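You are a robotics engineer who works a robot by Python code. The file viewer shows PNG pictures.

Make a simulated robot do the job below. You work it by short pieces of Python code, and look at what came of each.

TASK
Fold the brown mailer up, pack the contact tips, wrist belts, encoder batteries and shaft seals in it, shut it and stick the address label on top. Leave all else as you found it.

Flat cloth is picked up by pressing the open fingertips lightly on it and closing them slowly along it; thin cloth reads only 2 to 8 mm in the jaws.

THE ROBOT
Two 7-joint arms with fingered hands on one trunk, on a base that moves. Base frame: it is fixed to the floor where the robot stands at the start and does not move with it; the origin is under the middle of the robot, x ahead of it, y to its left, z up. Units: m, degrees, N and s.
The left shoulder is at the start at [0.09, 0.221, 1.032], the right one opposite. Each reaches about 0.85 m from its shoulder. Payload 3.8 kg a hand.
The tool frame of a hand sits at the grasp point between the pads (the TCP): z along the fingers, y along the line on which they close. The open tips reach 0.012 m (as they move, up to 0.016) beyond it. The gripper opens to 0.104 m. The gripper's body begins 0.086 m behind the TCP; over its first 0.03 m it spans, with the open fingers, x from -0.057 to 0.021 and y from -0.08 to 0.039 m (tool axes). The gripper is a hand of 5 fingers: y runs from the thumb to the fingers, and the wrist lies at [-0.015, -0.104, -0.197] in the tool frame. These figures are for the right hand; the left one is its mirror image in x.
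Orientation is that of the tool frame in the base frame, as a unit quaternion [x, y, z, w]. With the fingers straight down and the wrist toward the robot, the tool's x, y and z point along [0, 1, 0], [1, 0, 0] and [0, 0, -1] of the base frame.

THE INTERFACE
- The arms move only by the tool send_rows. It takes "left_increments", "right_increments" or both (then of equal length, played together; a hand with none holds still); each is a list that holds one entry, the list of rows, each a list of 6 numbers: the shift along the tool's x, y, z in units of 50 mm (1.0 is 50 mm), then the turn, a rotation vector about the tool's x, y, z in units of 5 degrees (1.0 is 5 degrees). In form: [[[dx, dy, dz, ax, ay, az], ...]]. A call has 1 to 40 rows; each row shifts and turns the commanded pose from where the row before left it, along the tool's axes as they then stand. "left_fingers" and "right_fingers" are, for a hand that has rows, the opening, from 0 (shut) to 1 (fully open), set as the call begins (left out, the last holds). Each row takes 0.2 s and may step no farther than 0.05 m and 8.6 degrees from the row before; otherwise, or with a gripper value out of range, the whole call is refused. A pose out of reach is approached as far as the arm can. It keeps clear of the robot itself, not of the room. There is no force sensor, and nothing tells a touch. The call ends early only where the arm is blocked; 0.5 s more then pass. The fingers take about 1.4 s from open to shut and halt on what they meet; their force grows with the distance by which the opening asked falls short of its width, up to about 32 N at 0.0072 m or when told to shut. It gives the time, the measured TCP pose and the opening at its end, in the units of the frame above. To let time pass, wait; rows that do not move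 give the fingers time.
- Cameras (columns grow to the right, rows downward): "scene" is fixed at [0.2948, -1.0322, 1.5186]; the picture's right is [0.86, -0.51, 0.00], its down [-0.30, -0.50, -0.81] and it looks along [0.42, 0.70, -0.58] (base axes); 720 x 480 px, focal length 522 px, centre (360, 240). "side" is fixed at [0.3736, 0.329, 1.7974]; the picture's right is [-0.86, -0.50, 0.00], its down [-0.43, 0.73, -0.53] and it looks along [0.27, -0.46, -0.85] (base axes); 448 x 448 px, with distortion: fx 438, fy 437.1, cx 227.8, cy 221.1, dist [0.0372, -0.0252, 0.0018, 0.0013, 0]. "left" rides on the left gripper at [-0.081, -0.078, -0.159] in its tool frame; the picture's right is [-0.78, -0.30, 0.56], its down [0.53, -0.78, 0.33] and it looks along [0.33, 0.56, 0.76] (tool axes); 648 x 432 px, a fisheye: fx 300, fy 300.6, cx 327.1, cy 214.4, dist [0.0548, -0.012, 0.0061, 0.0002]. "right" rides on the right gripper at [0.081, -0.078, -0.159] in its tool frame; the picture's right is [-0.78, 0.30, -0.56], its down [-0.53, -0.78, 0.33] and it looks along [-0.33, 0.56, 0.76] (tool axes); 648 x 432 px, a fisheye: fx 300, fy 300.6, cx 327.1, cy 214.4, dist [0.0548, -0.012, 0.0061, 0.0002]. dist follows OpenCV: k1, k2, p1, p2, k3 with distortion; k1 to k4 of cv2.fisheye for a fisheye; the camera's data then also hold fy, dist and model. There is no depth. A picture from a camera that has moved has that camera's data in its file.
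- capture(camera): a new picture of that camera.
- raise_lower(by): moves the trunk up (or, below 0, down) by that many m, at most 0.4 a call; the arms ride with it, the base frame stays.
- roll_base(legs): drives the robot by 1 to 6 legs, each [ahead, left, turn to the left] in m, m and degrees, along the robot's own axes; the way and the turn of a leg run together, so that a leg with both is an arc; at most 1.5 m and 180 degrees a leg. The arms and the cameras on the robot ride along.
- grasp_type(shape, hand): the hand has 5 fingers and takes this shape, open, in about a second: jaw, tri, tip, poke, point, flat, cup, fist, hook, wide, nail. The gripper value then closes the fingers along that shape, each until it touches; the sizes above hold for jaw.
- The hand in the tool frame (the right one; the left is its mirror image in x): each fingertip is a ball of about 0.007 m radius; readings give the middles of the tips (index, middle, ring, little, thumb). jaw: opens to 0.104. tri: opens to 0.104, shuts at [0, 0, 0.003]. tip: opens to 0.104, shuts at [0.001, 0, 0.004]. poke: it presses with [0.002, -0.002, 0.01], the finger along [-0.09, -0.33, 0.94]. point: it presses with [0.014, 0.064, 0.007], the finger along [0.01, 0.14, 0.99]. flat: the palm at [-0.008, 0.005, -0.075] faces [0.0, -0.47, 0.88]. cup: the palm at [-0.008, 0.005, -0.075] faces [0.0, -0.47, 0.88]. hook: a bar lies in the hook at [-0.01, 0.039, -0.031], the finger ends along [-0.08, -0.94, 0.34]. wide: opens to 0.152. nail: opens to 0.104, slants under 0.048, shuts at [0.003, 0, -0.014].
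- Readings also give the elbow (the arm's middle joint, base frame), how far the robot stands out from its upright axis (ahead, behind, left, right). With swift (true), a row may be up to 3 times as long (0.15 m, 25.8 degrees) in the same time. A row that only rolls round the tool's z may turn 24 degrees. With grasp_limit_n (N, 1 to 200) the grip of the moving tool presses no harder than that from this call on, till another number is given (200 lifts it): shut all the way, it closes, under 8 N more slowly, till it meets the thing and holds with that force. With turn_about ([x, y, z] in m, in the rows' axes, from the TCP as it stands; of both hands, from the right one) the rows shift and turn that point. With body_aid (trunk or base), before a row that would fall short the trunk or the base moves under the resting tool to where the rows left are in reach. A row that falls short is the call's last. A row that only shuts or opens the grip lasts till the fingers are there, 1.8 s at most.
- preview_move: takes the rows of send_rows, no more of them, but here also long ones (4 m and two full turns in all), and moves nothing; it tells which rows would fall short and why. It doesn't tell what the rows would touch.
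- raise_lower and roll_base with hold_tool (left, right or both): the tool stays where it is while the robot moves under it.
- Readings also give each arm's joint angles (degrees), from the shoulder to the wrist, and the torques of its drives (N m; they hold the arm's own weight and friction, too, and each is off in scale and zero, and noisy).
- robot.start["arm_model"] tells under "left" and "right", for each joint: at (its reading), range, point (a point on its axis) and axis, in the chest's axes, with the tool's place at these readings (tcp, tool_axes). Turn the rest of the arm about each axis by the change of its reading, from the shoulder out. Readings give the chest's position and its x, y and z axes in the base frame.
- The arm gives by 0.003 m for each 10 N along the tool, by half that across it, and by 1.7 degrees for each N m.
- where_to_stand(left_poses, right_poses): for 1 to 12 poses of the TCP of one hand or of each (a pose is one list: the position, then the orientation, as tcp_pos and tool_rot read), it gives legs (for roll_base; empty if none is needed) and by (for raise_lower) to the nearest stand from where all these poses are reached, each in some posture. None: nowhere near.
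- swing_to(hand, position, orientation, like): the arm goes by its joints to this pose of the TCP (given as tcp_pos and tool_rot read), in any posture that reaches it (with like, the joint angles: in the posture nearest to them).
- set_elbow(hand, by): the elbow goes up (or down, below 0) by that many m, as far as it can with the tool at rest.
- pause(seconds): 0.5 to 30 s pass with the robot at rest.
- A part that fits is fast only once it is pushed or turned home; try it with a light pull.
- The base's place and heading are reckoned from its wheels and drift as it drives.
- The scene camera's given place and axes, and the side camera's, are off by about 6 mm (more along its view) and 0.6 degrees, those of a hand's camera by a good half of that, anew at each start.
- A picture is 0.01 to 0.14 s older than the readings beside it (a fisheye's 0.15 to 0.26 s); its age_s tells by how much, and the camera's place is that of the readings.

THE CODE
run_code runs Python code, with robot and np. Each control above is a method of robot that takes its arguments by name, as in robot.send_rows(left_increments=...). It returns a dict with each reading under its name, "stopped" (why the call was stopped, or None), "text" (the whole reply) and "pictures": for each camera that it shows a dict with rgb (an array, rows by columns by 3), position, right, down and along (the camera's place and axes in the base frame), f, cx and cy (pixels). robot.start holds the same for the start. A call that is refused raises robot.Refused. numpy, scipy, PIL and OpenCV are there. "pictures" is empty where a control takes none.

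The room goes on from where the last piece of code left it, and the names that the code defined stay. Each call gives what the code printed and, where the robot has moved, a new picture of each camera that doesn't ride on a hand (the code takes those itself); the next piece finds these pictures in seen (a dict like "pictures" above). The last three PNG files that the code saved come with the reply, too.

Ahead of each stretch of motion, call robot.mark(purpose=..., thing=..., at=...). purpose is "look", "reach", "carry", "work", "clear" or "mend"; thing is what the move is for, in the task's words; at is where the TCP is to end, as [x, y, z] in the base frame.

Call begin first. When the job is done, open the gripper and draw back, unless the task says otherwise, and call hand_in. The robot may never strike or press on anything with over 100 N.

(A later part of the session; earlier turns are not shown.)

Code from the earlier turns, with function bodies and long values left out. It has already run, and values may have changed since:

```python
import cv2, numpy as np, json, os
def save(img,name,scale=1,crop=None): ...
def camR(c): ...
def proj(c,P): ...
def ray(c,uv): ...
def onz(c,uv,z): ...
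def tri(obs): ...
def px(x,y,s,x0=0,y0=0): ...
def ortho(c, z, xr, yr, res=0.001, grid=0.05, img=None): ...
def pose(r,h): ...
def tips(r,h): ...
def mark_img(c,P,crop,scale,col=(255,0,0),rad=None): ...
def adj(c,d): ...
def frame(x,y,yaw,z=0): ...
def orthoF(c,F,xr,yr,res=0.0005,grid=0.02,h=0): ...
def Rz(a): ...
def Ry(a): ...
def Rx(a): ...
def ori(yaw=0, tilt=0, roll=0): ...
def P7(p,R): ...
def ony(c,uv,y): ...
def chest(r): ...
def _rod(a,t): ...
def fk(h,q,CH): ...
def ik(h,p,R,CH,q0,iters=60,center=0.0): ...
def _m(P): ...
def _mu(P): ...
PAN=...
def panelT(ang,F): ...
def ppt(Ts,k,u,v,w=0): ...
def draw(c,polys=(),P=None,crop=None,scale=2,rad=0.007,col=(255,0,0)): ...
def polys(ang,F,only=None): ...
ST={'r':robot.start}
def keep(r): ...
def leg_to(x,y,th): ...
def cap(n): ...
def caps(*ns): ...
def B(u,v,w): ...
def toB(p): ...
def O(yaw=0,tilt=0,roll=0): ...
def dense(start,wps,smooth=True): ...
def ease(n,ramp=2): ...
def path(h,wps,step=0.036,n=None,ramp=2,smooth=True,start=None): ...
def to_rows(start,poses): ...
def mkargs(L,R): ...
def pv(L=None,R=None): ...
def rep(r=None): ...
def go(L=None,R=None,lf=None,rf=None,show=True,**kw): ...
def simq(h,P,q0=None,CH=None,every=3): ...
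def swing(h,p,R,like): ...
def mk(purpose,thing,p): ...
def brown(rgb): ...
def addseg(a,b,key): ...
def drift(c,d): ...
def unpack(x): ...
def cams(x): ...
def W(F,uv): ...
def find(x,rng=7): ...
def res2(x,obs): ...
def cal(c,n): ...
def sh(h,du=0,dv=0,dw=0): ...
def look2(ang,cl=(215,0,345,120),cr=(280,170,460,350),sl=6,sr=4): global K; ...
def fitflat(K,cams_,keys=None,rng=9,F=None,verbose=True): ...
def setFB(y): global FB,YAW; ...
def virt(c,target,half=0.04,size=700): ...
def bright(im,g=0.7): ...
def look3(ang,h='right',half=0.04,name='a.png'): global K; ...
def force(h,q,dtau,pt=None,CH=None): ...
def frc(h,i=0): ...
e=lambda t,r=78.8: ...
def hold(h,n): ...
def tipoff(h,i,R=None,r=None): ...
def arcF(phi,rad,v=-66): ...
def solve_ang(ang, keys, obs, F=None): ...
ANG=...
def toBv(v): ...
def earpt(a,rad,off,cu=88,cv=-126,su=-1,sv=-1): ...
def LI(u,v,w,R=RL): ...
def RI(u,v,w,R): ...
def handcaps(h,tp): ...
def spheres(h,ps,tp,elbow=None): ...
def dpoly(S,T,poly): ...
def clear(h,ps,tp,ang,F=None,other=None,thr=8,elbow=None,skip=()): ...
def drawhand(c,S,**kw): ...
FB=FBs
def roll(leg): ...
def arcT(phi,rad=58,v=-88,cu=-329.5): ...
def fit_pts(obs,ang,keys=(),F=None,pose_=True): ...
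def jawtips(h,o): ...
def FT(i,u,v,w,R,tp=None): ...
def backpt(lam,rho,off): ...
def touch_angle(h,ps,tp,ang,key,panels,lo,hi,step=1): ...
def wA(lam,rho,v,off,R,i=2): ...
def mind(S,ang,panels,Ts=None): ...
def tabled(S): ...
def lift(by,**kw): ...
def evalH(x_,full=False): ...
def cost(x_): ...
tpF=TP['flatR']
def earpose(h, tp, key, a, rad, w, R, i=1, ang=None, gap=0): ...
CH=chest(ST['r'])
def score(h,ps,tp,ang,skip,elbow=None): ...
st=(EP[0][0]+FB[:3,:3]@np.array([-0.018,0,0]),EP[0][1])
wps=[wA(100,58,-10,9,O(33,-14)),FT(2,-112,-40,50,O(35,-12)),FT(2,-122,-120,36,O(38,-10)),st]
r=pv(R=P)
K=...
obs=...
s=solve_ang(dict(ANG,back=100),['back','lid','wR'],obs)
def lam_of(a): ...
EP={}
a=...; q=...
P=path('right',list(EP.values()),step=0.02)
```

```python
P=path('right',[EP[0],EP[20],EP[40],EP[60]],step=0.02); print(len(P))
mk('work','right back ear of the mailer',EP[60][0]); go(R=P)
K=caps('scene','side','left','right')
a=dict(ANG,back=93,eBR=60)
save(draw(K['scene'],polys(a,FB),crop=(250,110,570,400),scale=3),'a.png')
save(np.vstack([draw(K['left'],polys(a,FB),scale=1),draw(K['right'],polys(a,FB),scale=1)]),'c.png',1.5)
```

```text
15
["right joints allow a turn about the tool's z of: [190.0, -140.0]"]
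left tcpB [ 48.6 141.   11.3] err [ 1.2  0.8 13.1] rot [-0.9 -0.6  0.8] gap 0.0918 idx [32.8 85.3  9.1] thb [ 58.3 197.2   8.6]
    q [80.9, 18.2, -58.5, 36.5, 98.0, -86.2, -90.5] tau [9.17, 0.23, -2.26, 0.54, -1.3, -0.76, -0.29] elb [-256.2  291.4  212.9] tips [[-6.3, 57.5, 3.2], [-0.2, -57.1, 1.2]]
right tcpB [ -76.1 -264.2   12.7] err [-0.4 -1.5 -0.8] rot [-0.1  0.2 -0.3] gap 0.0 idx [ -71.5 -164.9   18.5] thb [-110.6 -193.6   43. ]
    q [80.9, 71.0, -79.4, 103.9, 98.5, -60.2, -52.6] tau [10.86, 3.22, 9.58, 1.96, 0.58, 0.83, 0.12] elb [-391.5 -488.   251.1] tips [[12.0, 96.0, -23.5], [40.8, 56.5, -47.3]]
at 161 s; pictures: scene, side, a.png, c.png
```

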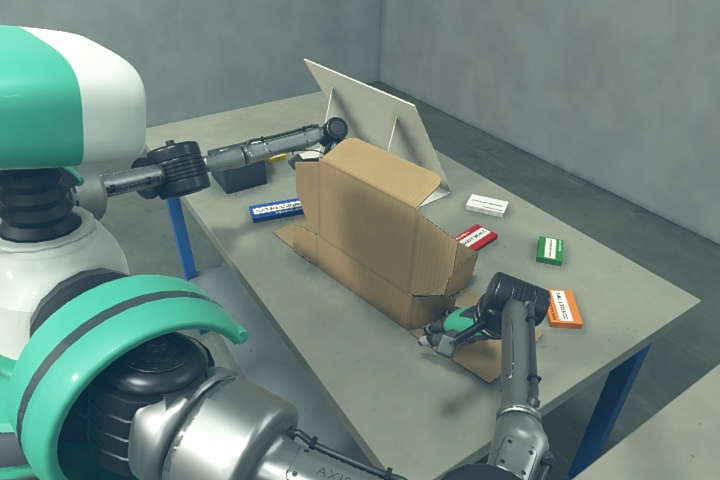

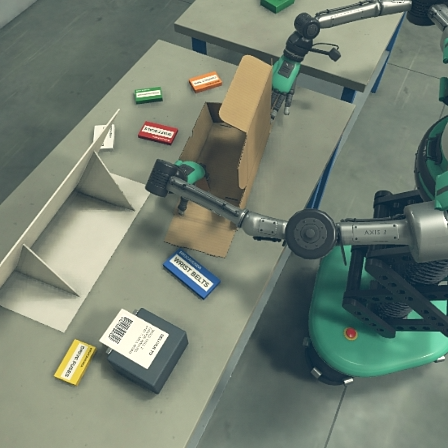

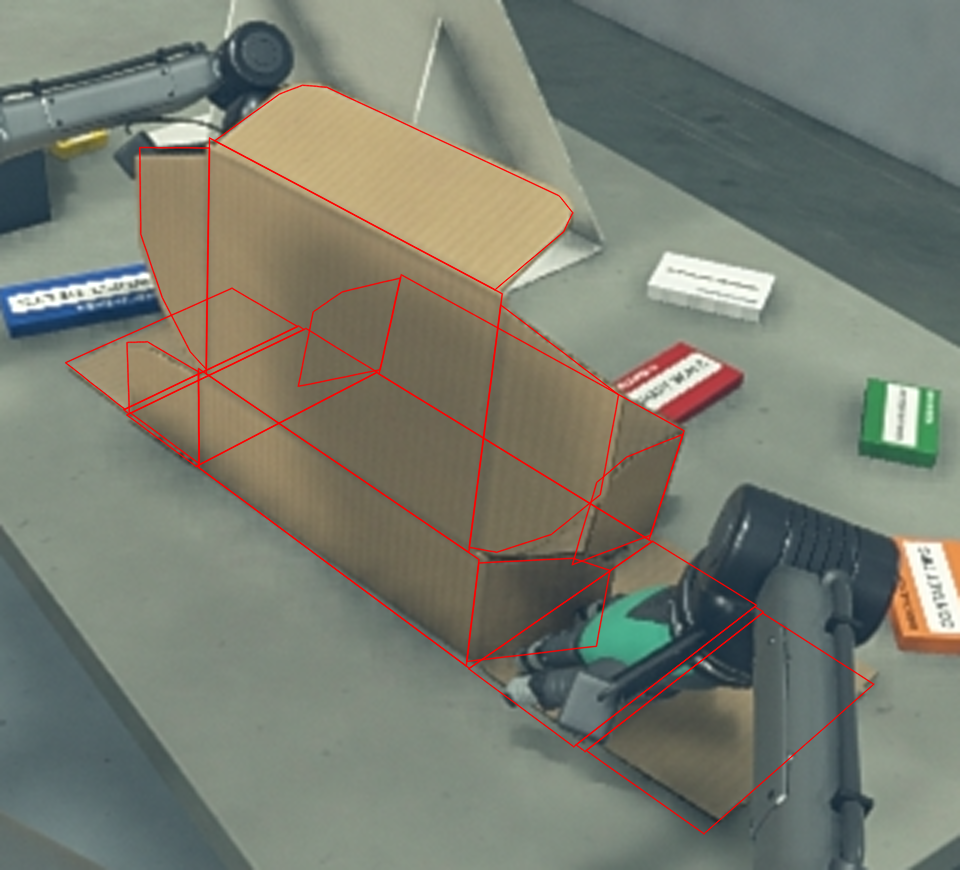

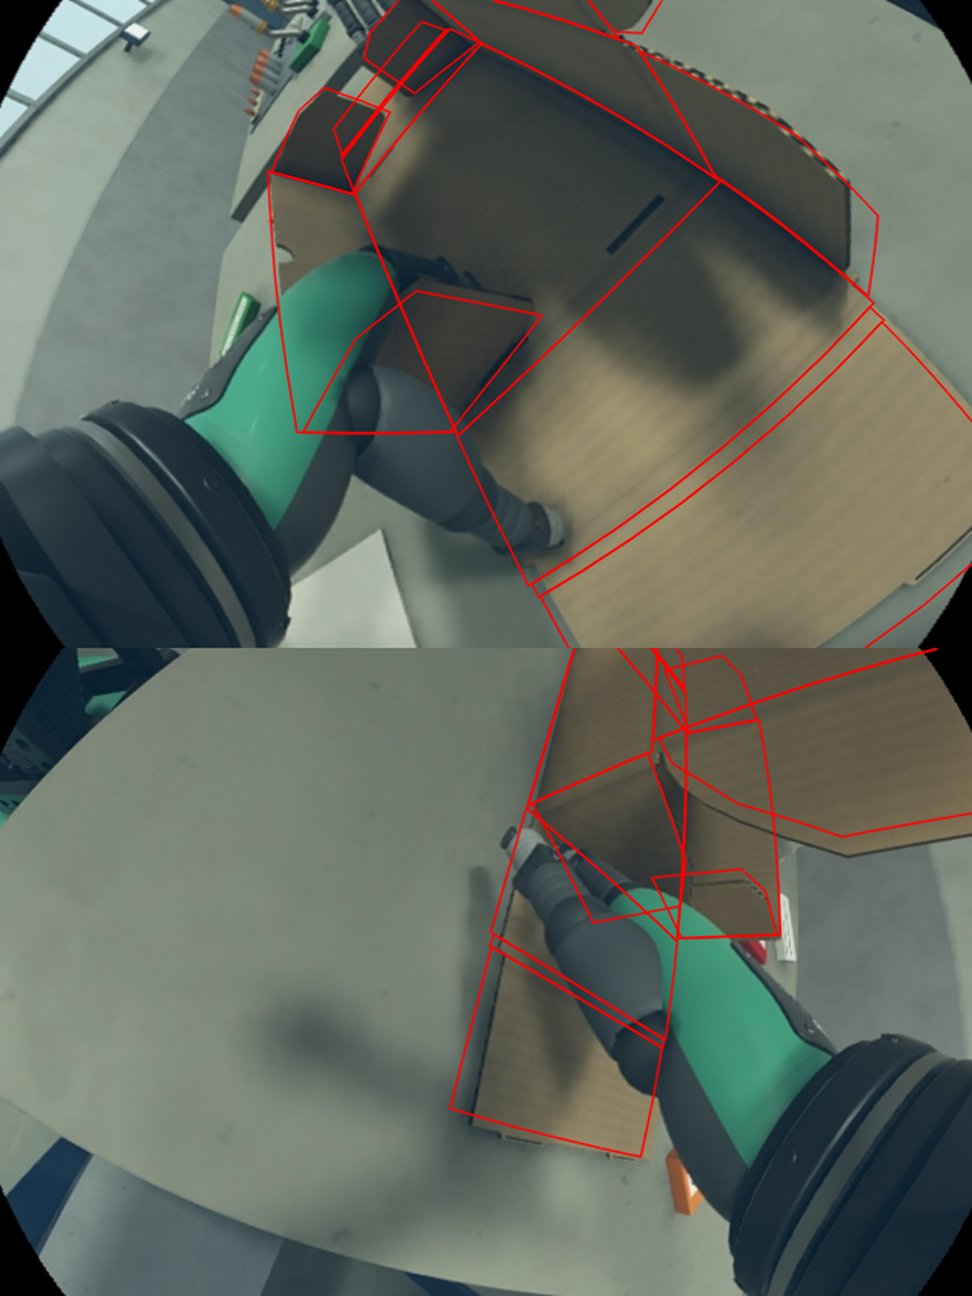

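```python
kf=lambda A,k:abs(A[0])<86 and abs(A[1])>135
for cs in (['scene','side'],['left','right'],['scene','side','left','right']):
    try: y=fitflat(K,cs,keys=kf,rng=12)
    except Exception as e: print(e)
F2=frame(*y,0.862)
print(toB(F2[:3,3]))
a=dict(ANG,back=93,eBR=60)
save(draw(K['scene'],polys(a,F2),crop=(250,110,570,400),scale=3),'a.png')
save(draw(K['side'],polys(a,F2),crop=(100,30,340,290),scale=4),'b.png')
save(np.vstack([draw(K['left'],polys(a,F2),scale=1),draw(K['right'],polys(a,F2),scale=1)]),'c.png',1.5)
```

```text
fit [ 0.7602 -0.3556 13.3735] 43 mad 0.42
fit [ 0.761  -0.3595 13.8311] 21 mad 0.28
fit [ 0.7603 -0.3563 13.4102] 62 mad 0.88
[ 4.2 -1.7  0. ]
at 161 s; pictures: a.png, b.png, c.png
```

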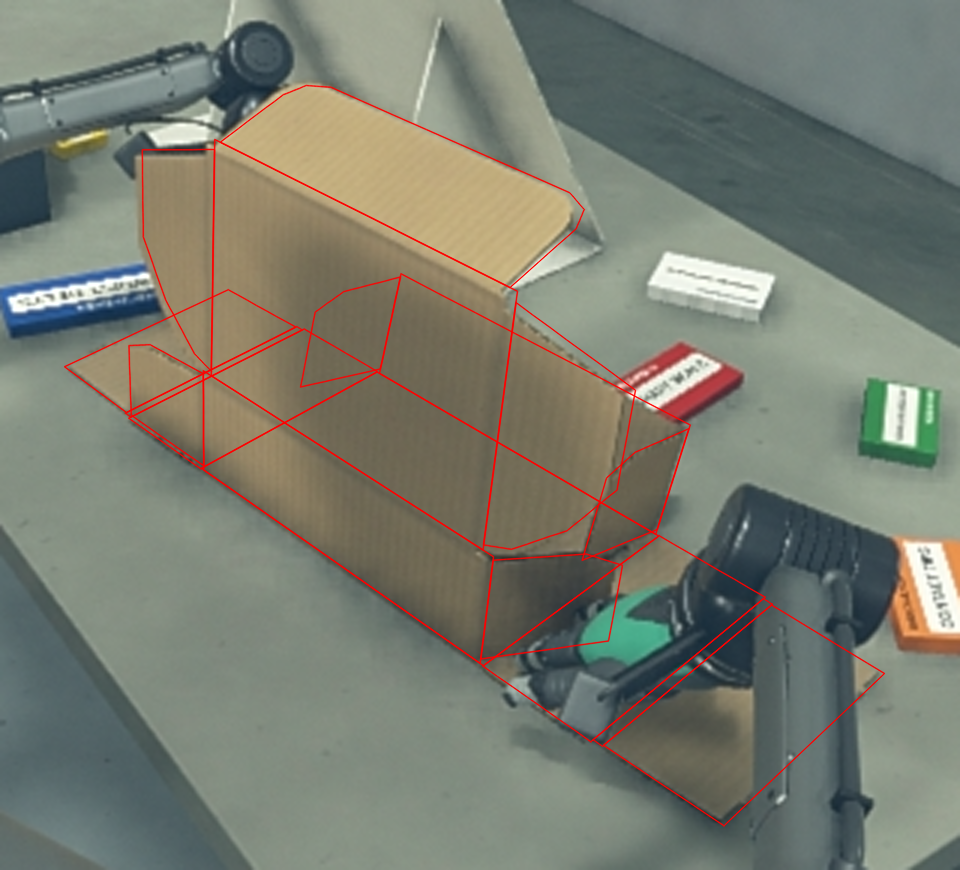

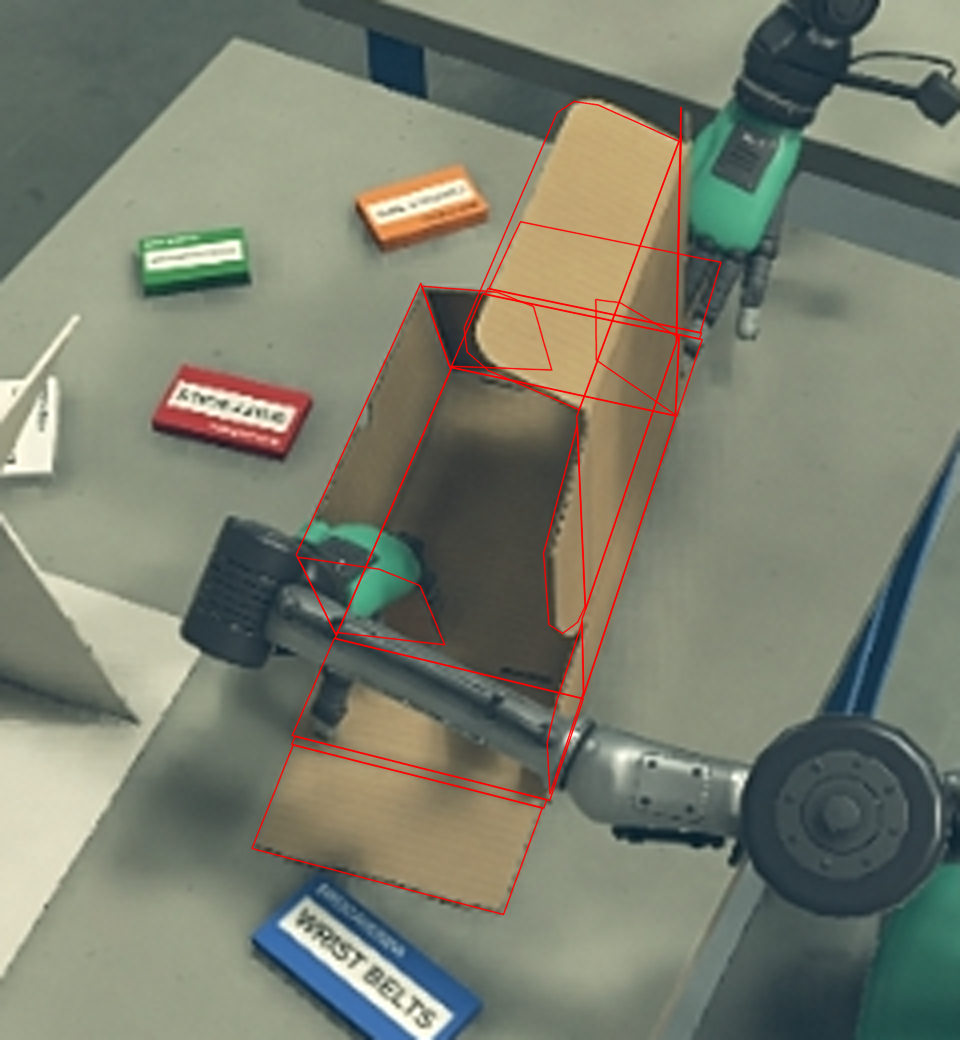

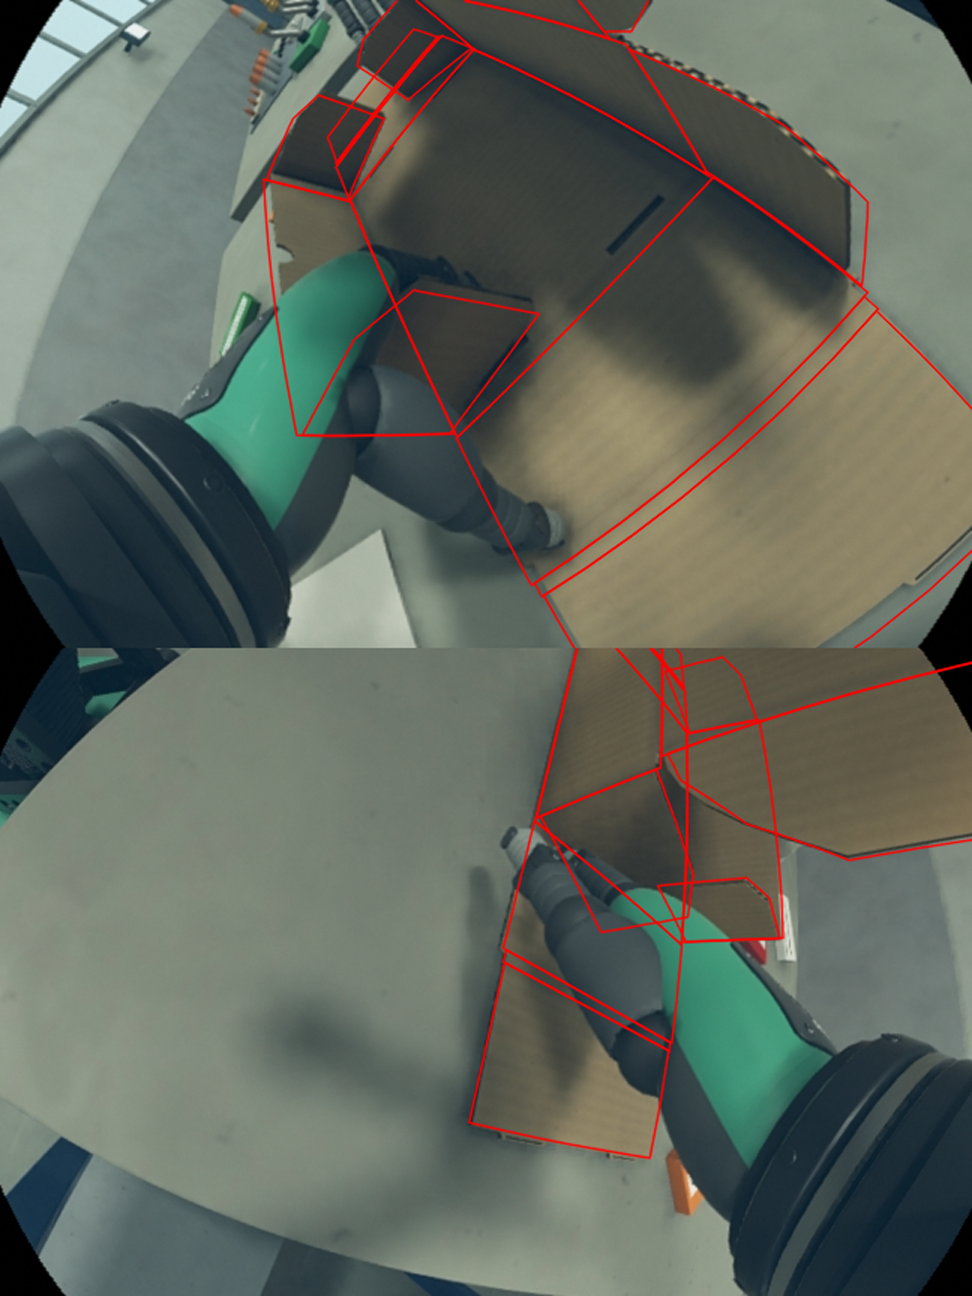

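```python
obs=[(K['scene'],'iR',-80,-293,px(718,819,3,250,110)),(K['scene'],'iR',80,-293,px(879,676,3,250,110)),(K['scene'],'base',-84.5,-126,px(475,664,3,250,110)),(K['scene'],'iL',-80,293,px(66,364,3,250,110)),
 (K['side'],'iL',80,293,px(251,848,4,100,30)),(K['side'],'iL',-80,293,px(501,916,4,100,30)),(K['right'],'iR',-80,-293,px(472,1121-648,1.5)),
 (K['side'],'lid',-329.5,118,px(588,410,4,100,30)),(K['scene'],'lid',-329.5,-118,px(503,295,3,250,110)),(K['side'],'front',164.5,-126,px(427,286,4,100,30)),(K['scene'],'front',164.5,-126,px(686,429,3,250,110)),(K['right'],'wR',-237,-188,px(848,856-648,1.5))]
y,s=fit_pts(obs,dict(ANG,back=93),keys=('back','front','wR'))
setFB(y); ANG.update(s)
q=ST['r']['right_joint angles']; EP={}
for a,psi,tl,rl,rad,w in [(80,94,-8,-14,45,24),(100,105,-8,-18,44,30),(112,110,-8,-20,44,33),(125,112,-8,-20,45,34)]:
    an=dict(ANG)
    ps,nm=earpose('right',tpF,'eBR',a,rad,w,O(psi,tl,rl),ang=an)
    q,ep,er,pts=ik('right',*ps,CH,q,center=0.03)
    EP[a]=ps
    print(a,round(an['back']),nm,toB(ps[0]+ps[1]@tpF[1]),np.round(q),'%.1f %.1f'%(ep*1000,er),clear('right',ps,tpF,dict(an,eBR=a),thr=16,elbow=pts[3]))
```

```text
[ 0.7608 -0.3551 13.3442 91.1759 79.7909 17.9133] [ 1.4  1.5  1.3 -1.4  1.3 -0.9 -0.6  0.3 -0.4  0.2 -0.1 -0.2 -1.4 -0.7  0.1  2.4  1.  -0.2 -0.1 -0.5 -0.7 -1.1  1.1 -0.4]
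80 91 midD [ -41.3 -143.2   23.1] [ 80.  62. -76.  90. 105. -65. -76.] 0.0 0.0 eBR:idxD15,midD0,rngD3 sR:idxD15,midD16
100 91 midD [ -38.9 -127.7   29.1] [ 80.  56. -73.  84. 107. -69. -89.] 0.0 0.0 eFR:litD14 eBR:idxD12,midD0,rngD6
112 91 midD [ -39.5 -118.3   32.1] [ 79.  53. -71.  81. 107. -71. -94.] 0.0 0.0 eFR:litD5 eBR:idxD9,midD0,rngD9
125 91 midD [ -41.5 -108.    33.1] [ 78.  52. -70.  80. 106. -72. -95.] 0.0 0.0 eFR:litD6 eBR:idxD5,midD0,rngD13
at 161 s; pictures: none, as the robot has not moved
```

```python
def FI(u,v,w,R): return FT(0,u,v,w,R)
P1=path('right',list(EP.values()),step=0.02)
P1+= [P1[-1]]*3
e80=earpose('right',tpF,'eBR',82,46,34,O(104,-8,-16),gap=4)[0]
wps=[e80,FI(-38,-185,70,O(104,-8,-10)),FI(-36,-188,130,O(104,-6,-4)),FI(-46,-172,170,O(105,-5,0))]
P2=path('right',wps,step=0.03,start=P1[-1]); print(len(P1),len(P2))
an=dict(ANG,eBR=88,back=92.5)
q=ST['r']['right_joint angles']
for ps in P2:
    q,ep,er,pts=ik('right',*ps,CH,q,center=0.03); print(toB(ps[0]+ps[1]@tpF[0]),np.round(q),clear('right',ps,tpF,an,thr=14,elbow=pts[3]))
r=pv(R=P1+P2)
```

```text
15 9
[ -60.5 -134.3   30.6] [ 81.  54. -74.  81. 109. -71. -94.] eFR:litD7 eBR:idxD-2,midP6,midD-7,rngP8,rngD-7,litD2
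[ -61.6 -149.8   31.2] [ 80.  56. -73.  82. 108. -72. -92.] eBR:idxD14,midD-3,rngD-2,litD13
[ -58.8 -165.9   34. ] [ 80.  56. -72.  80. 107. -74. -89.] eBR:midD14
[ -42.5 -181.6   57.4] [ 84.  51. -71.  71. 107. -82. -91.] 
[ -37.3 -186.3   85. ] [ 87.  48. -70.  64. 108. -89. -90.] 
[ -36.3 -187.8  115.9] [ 91.  45. -70.  58. 109. -95. -90.] 
[ -37.7 -185.6  144.2] [  95.   42.  -71.   53.  110. -100.  -89.] wR:idxD11
[ -42.9 -177.2  161.6] [  97.   40.  -72.   52.  111. -102.  -87.] wR:idxP8,idxD5
[ -46. -172.  170.] [  98.   40.  -73.   52.  112. -103.  -86.] wR:idxP3,idxD2
every row is in reach
at 163 s; pictures: scene, side
```

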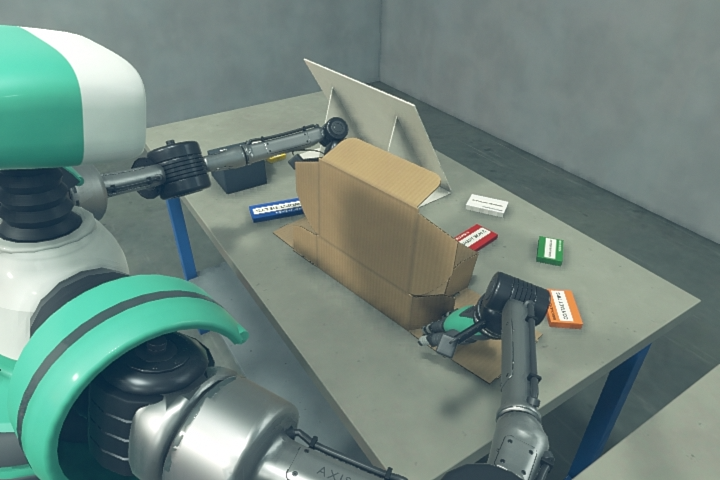

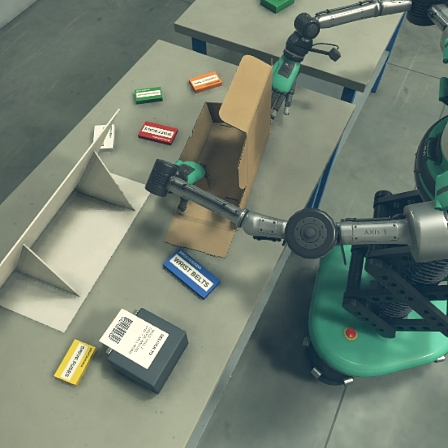

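```python
wps=[e80,FI(-33,-185,70,O(104,-8,-10)),FI(-28,-188,130,O(105,-6,-4)),FI(-40,-170,168,O(108,-5,0))]
P2=path('right',wps,step=0.03,start=P1[-1])
mk('work','right back ear of the mailer',P1[-1][0]); go(R=P1+P2[:3],show=False)
mk('reach','right wing of the lid',P2[-1][0]); go(R=P2[3:])
K=caps('scene','side','left','right')
a=dict(ANG,eBR=90)
save(draw(K['scene'],polys(a,FB),crop=(250,110,570,400),scale=3),'a.png')
save(draw(K['side'],polys(a,FB),crop=(100,30,340,290),scale=4),'b.png')
save(np.vstack([draw(K['left'],polys(a,FB),scale=1),draw(K['right'],polys(a,FB),scale=1)]),'c.png',1.5)
```

```text
["right joints allow a turn about the tool's z of: [230.0, -110.0]"]
["right joints allow a turn about the tool's z of: [250.0, -20.0]"]
left tcpB [ 47.4 138.9   9.6] err [ 1.3 -0.8 11.4] rot [-0.4 -0.7 -0.1] gap 0.0907 idx [29.4 83.9  6.9] thb [ 59.8 196.    7.5]
    q [81.1, 17.6, -58.8, 35.6, 97.8, -86.5, -91.3] tau [9.52, 0.09, -2.03, 0.28, -0.97, -0.73, -0.03] elb [-256.1  299.9  214.2] tips [[-6.3, 57.5, 3.2], [-0.1, -58.5, 1.1]]
right tcpB [   1.3 -262.1  152.2] err [-0.3 -2.9 -0.8] rot [ 0.1 -0.1 -0.2] gap 0.0 idx [ -40.1 -172.8  167.3] thb [ -56.2 -217.1  194.3]
    q [98.8, 35.9, -74.0, 45.4, 111.5, -105.0, -91.5] tau [16.56, 0.71, 6.65, 2.05, 0.87, 0.09, 0.11] elb [-278.4 -356.3  295.3] tips [[12.0, 96.0, -23.5], [40.8, 56.5, -47.3]]
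at 170 s; pictures: scene, side, a.png, b.png, c.png
```

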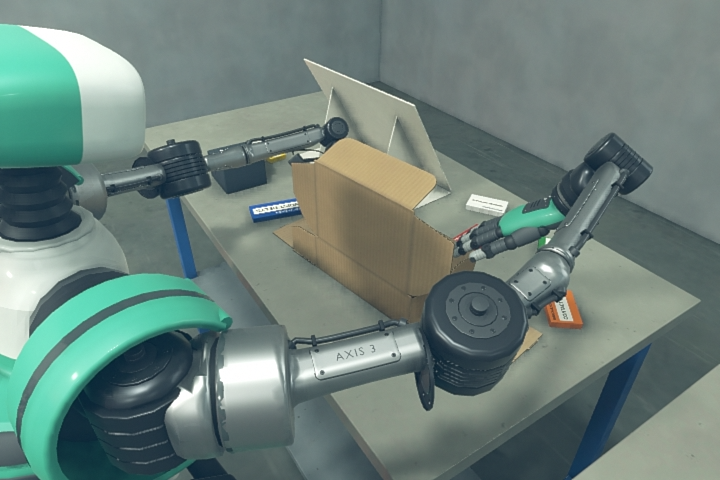

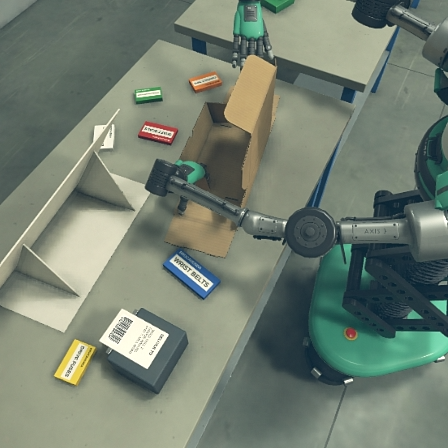

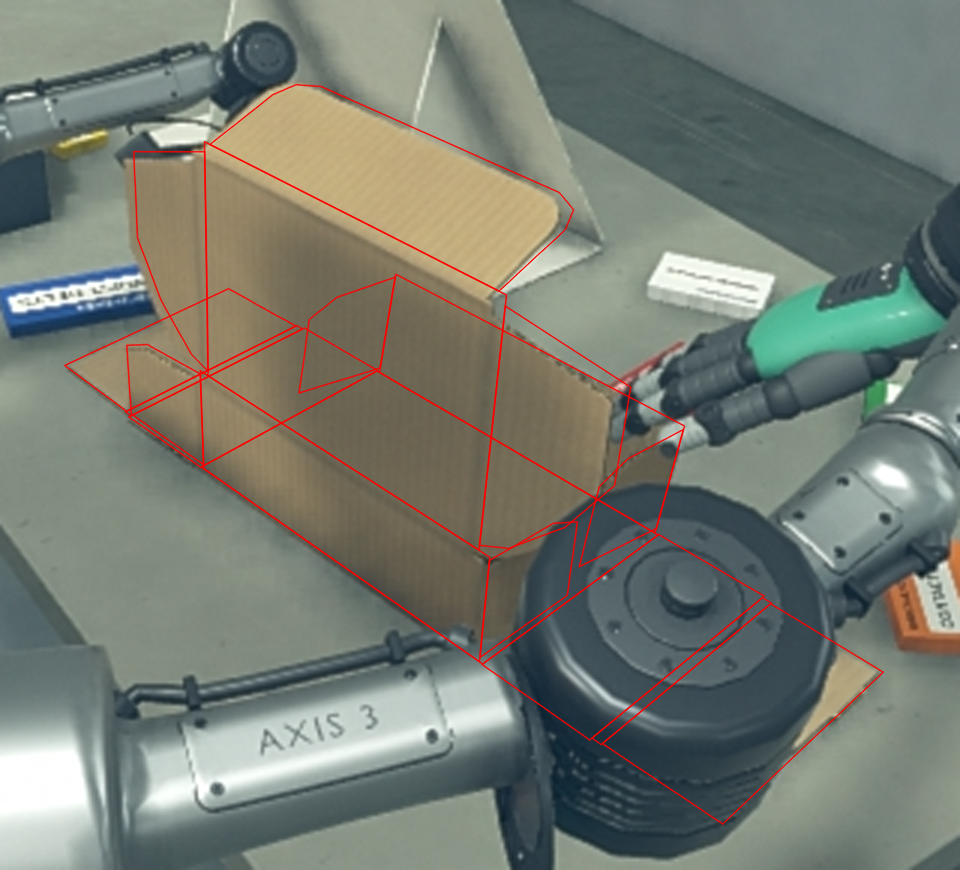

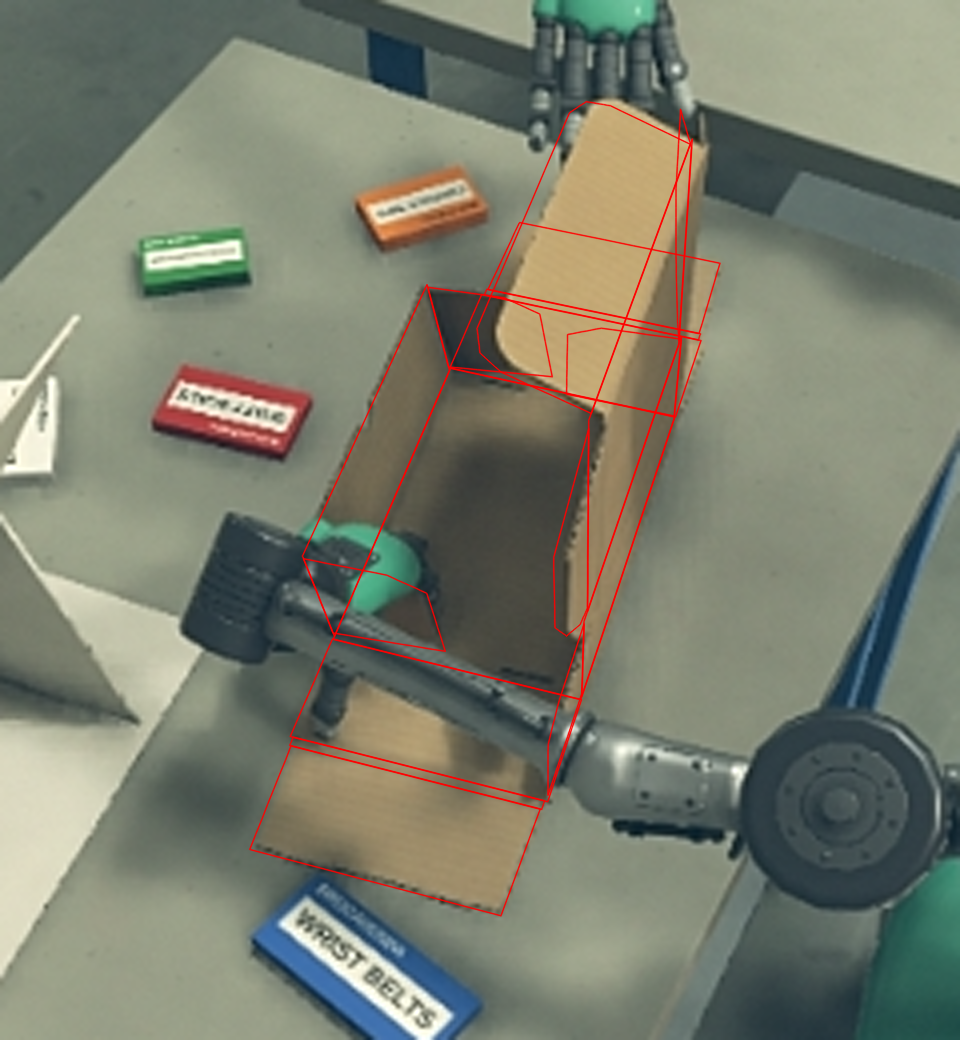

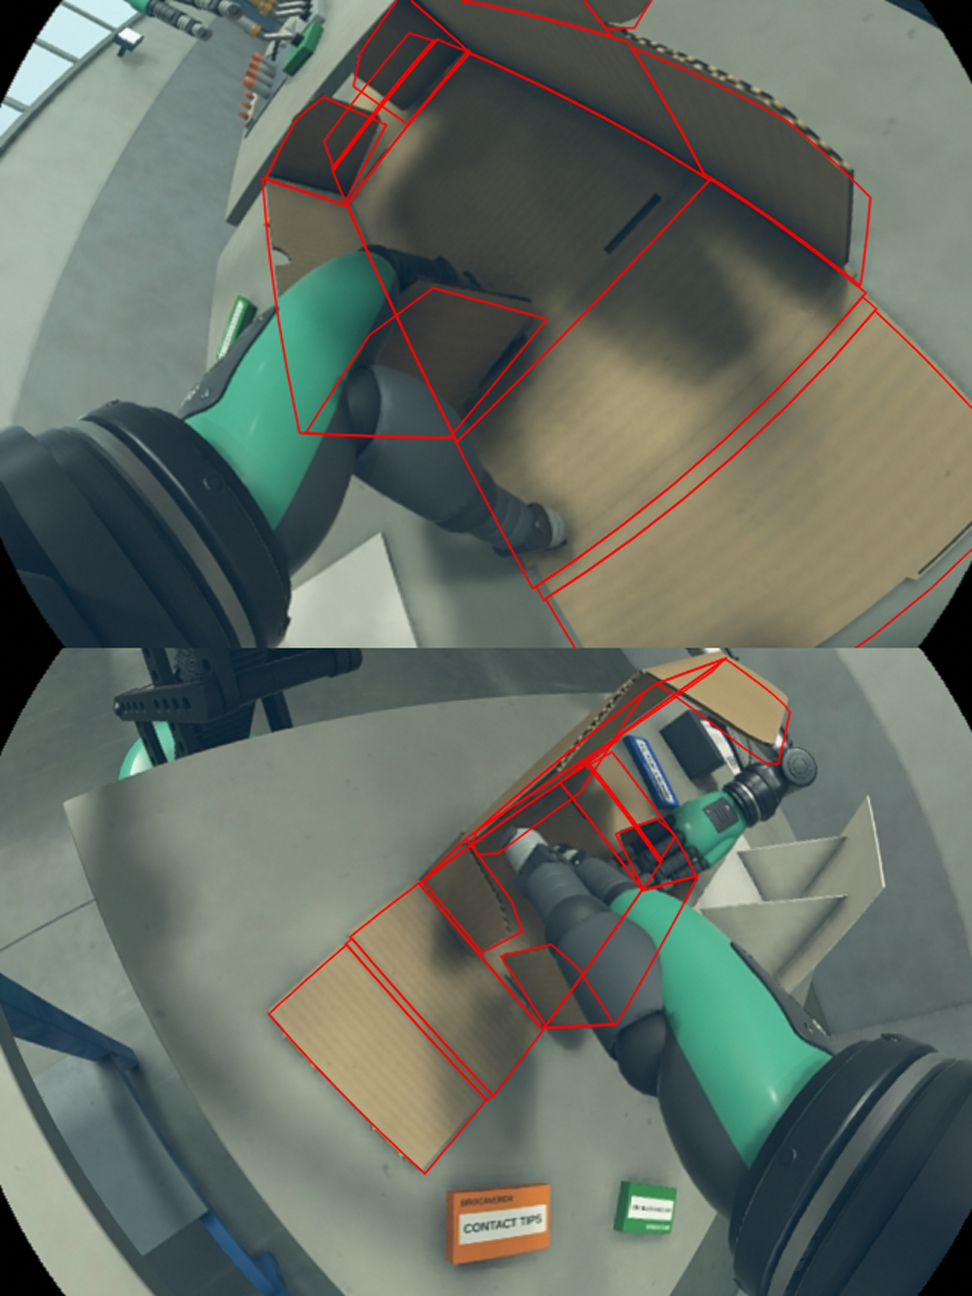

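```python
obs=[(K['scene'],'iR',80,-293,px(879,675,3,250,110)),(K['scene'],'iL',-80,293,px(66,365,3,250,110)),
 (K['side'],'iL',80,293,px(251,848,4,100,30)),(K['side'],'iL',-80,293,px(501,916,4,100,30)),(K['right'],'iR',-80,-293,px(269,1013-648,1.5)),(K['right'],'iR',80,-293,px(424,1173-648,1.5)),
 (K['side'],'lid',-329.5,118,px(604,412,4,100,30)),(K['scene'],'lid',-329.5,-118,px(492,297,3,250,110)),(K['side'],'lid',-329.5,-118,px(706,146,4,100,30)),(K['side'],'front',164.5,-126,px(427,286,4,100,30)),(K['scene'],'front',164.5,-126,px(684,429,3,250,110)),
 (K['scene'],'wR',-298,-188,px(610,400,3,250,110)),(K['right'],'wR',-298,-188,px(642,672-648,1.5)),(K['right'],'back',-164.5,-126,px(463,833-648,1.5)),(K['right'],'eBR',-146,-206,px(514,926-648,1.5))]
y,s=fit_pts(obs,dict(ANG,back=89,eBR=88),keys=('back','lid','front','wR','eBR'))
setFB(y); ANG.update(s)
v=virt(K['right'],np.array([1.095,-0.456,0.873]),0.06,700); save(v['rgb'],'a.png')
a=ANG
save(draw(K['right'],polys(a,FB),crop=(150,0,560,370),scale=3),'b.png')
save(cv2.resize(K['right']['rgb'][0:370,150:560],None,fx=3,fy=3,interpolation=cv2.INTER_CUBIC),'c.png')
```

```text
[  0.7626  -0.3535  12.1117  88.2685 -13.8154  80.2255  58.8647  84.582 ] [  0.3   0.3   1.8  -2.   -3.6  -0.9  -3.8  -0.1  -0.9  -4.5  -2.7  -1.7  18.3  10.2 -22.7  15.2  18.3   5.6   0.4  -0.7   0.   -0.7 -14.  -17.6 -18.5  44.3
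   2.   -1.9   1.9   2.5]
at 170 s; pictures: a.png, b.png, c.png
```

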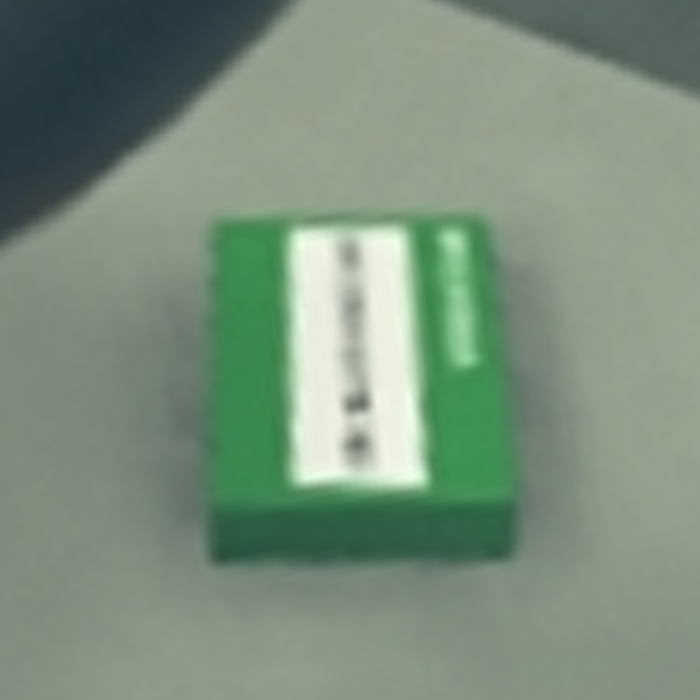

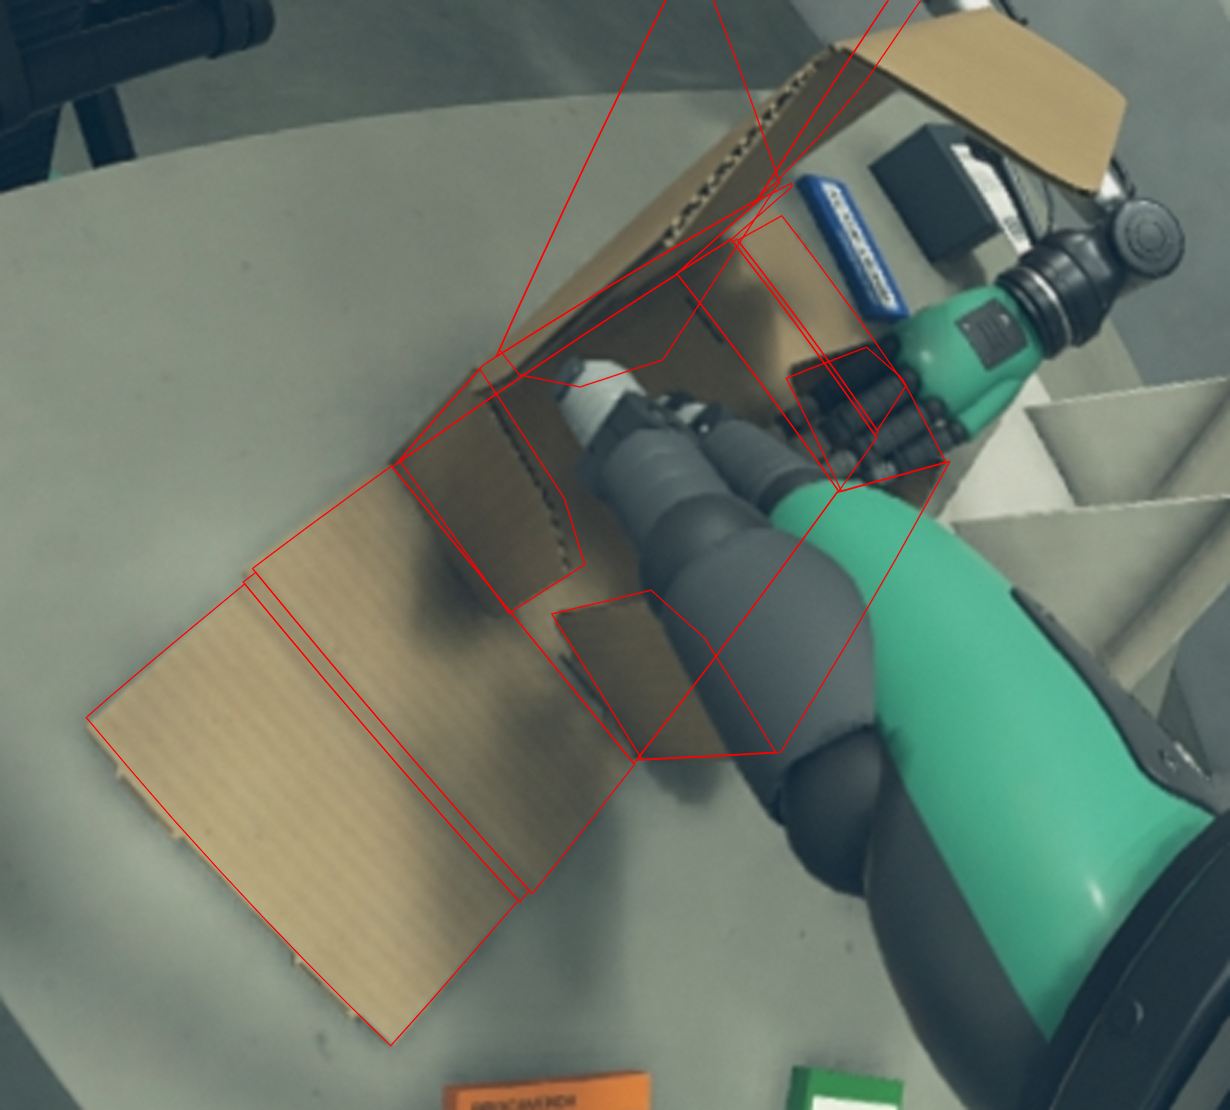

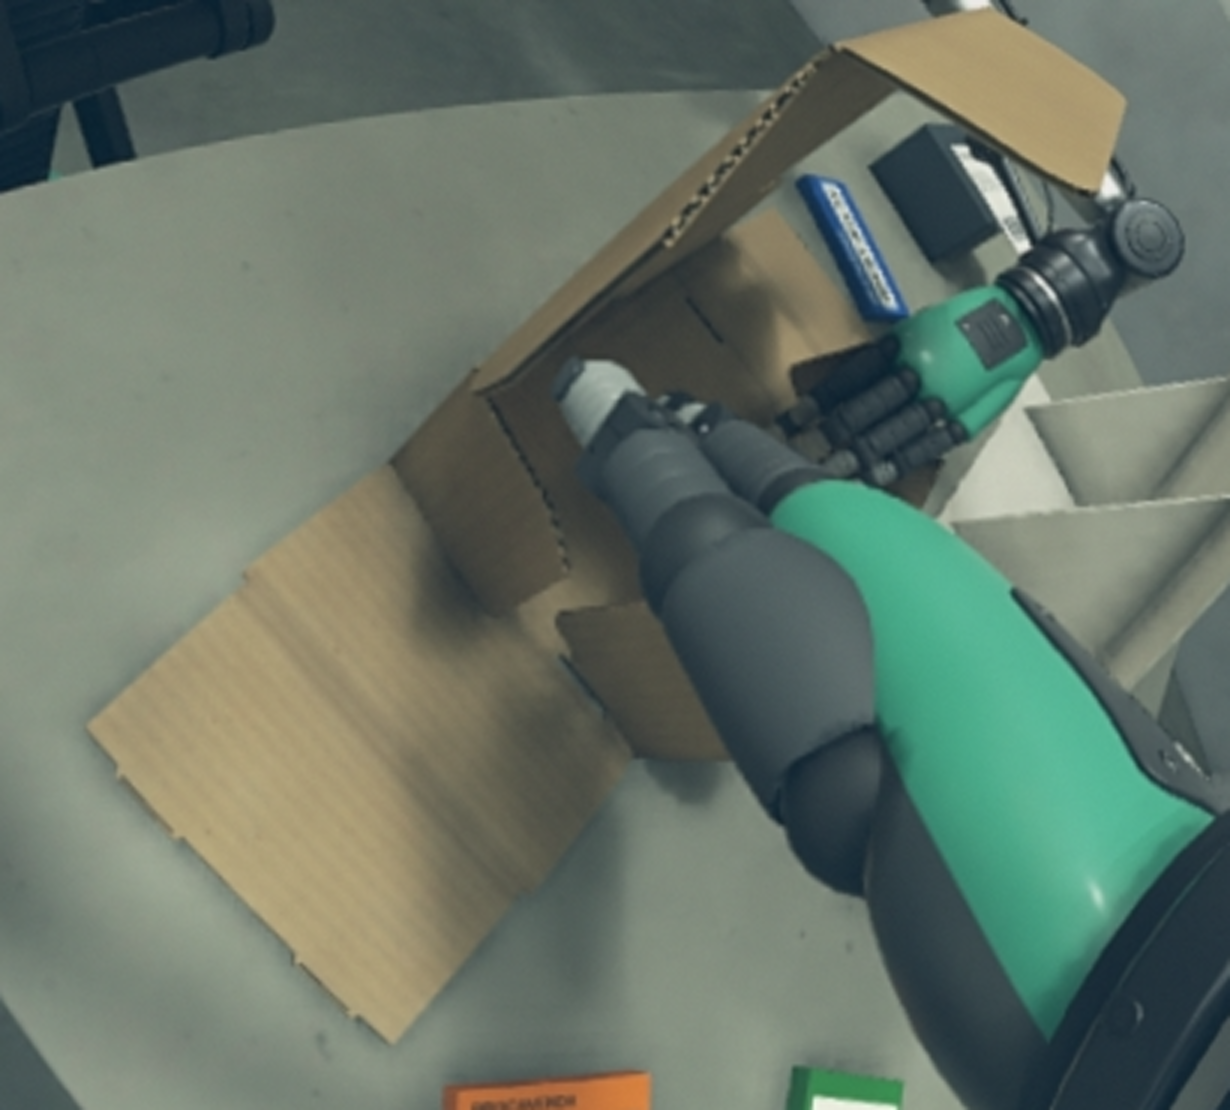

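```python
setFB([0.7608,-0.3551,13.34]); ANG.update(back=89,lid=0,wR=15,eBR=88)
obs=[(K['scene'],'iR',80,-293,px(879,675,3,250,110)),(K['scene'],'iL',-80,293,px(66,365,3,250,110)),
 (K['side'],'iL',80,293,px(251,848,4,100,30)),(K['side'],'iL',-80,293,px(501,916,4,100,30)),(K['right'],'iR',-80,-293,px(87,725,3,150,0)),(K['right'],'iR',80,-293,px(393,1043,3,150,0)),
 (K['side'],'lid',-329.5,118,px(604,412,4,100,30)),(K['scene'],'lid',-329.5,-118,px(492,297,3,250,110)),(K['side'],'lid',-329.5,-118,px(706,146,4,100,30)),(K['side'],'front',164.5,-126,px(427,286,4,100,30)),(K['scene'],'front',164.5,-126,px(684,429,3,250,110)),
 (K['scene'],'wR',-298,-188,px(610,400,3,250,110)),(K['right'],'wR',-298,-188,px(668,243,3,150,0)),(K['right'],'lid',-329.5,-118,px(836,46,3,150,0)),(K['right'],'back',-164.5,-126,px(474,369,3,150,0)),(K['right'],'eBR',-146,-206,px(569,573,3,150,0)),(K['right'],'eBR',-88,-206,px(503,614,3,150,0))]
y,s=fit_pts(obs,ANG,keys=('back','lid','front','wR','eBR'))
setFB(y); ANG.update(s)
save(draw(K['right'],polys(ANG,FB),crop=(150,0,560,370),scale=3),'b.png')
Ts=panelT(ANG,FB)
for pt in PAN['wR'][3]: print(toB(ppt(Ts,'wR',*pt)))
```

```text
[ 0.7593 -0.3554 13.1151 88.7903  2.3064 78.8738 13.6137 81.6595] [ 0.6 -0.2 -0.8 -0.  -0.3  0.2 -0.   0.  -1.3 -0.1  0.2  1.4 -0.6  2.8  0.7  1.  -0.2 -1.1  0.2 -0.5 -0.2 -0.8  1.8 -0.9  0.7 -1.4  0.   0.1  0.9 -1.   1.5
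 -1.1 -1.7  1. ]
[ -86.1 -118.    83.5]
[ -82.  -134.5   88.4]
[ -74.4 -163.7  115.3]
[ -68.3 -186.   152.2]
[ -67.2 -186.   213.1]
[ -83.2 -118.   238.5]
at 170 s; pictures: b.png
```

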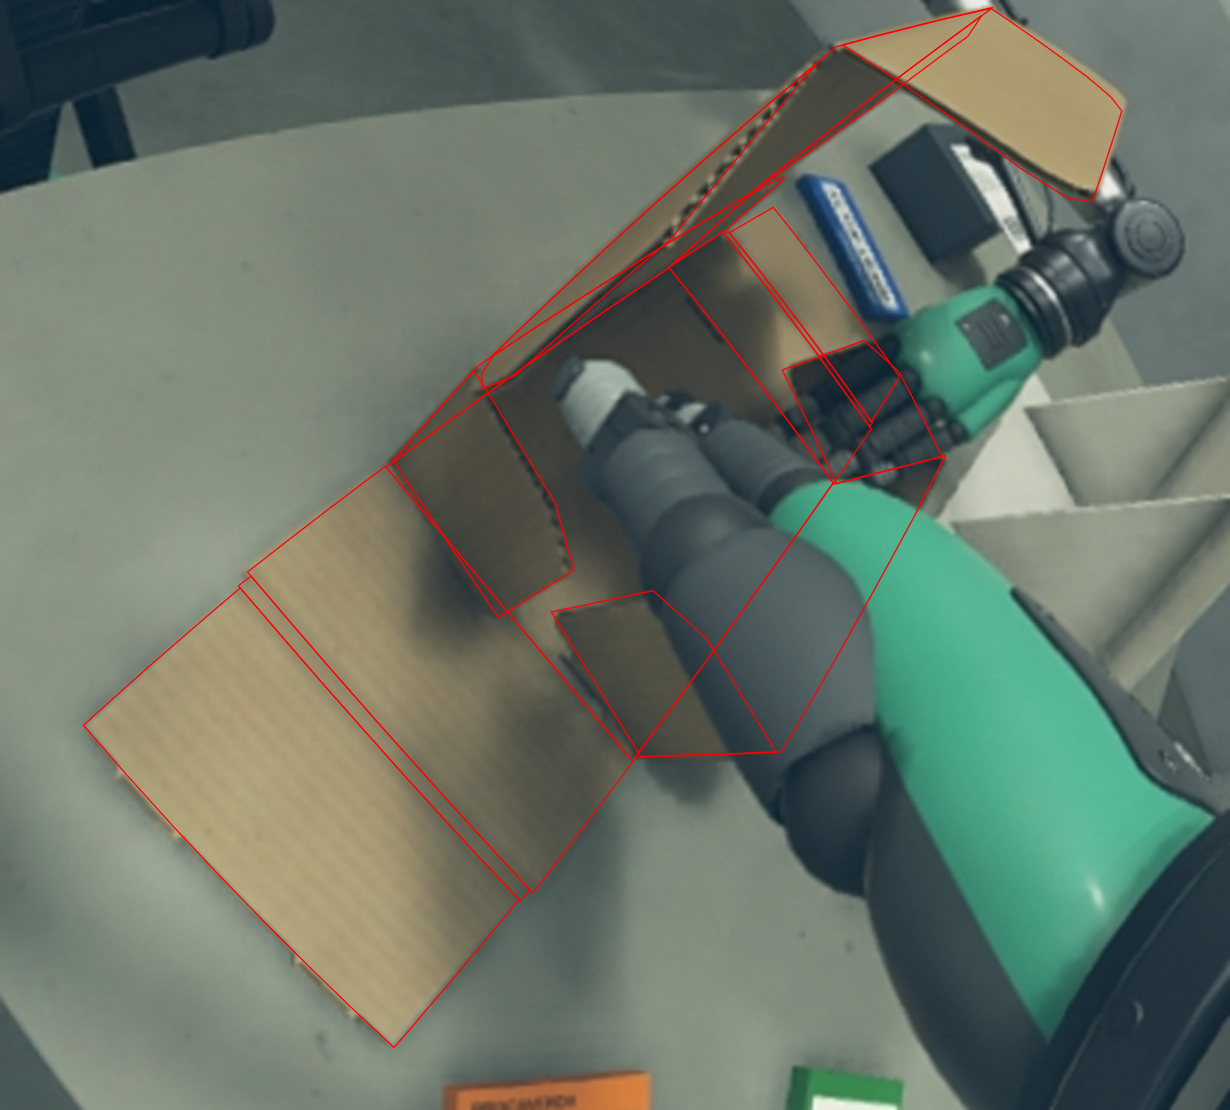

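```python
R_=O(108,-5,0)
P1=path('right',[FI(-108,-168,165,R_)],step=0.018); P1+=[P1[-1]]*2
P2=path('right',[FI(-52,-172,166,R_)],step=0.02,start=P1[-1])
mk('work','right wing of the lid',P1[-1][0]); go(R=P1+P2)
K=caps('scene','side','left','right')
save(draw(K['scene'],polys(ANG,FB),crop=(250,110,570,400),scale=3),'a.png')
save(draw(K['side'],polys(ANG,FB),crop=(100,30,340,290),scale=4),'b.png')
save(draw(K['right'],polys(ANG,FB),crop=(150,0,560,370),scale=3),'c.png')
```

```text
["right joints allow a turn about the tool's z of: [250.0, -20.0]"]
left tcpB [ 48.5 139.3   9.8] err [ 1.4 -0.5 11.6] rot [-0.8 -0.6 -0. ] gap 0.0913 idx [30.7 84.2  7.4] thb [ 60.6 196.5   7.4]
    q [81.1, 17.9, -58.6, 36.1, 98.0, -86.6, -91.1] tau [9.66, 0.06, -2.08, -0.44, -1.13, -0.76, -0.01] elb [-254.4  296.8  213.9] tips [[-6.3, 57.5, 3.2], [-0.1, -58.5, 1.1]]
right tcpB [ -10.5 -261.7  150.3] err [-0.1 -0.5 -0.7] rot [ 0.1 -0.1  0.1] gap 0.0958 idx [ -52.  -172.6  166.9] thb [ -68.2 -217.1  192.5]
    q [98.8, 40.7, -75.7, 53.7, 114.4, -103.0, -88.3] tau [16.09, 0.02, 7.2, 1.66, 0.79, 0.14, 0.08] elb [-290.7 -380.3  292.9] tips [[11.6, 95.8, -25.0], [40.8, 56.5, -47.3]]
at 174 s; pictures: scene, side, a.png, b.png, c.png
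```

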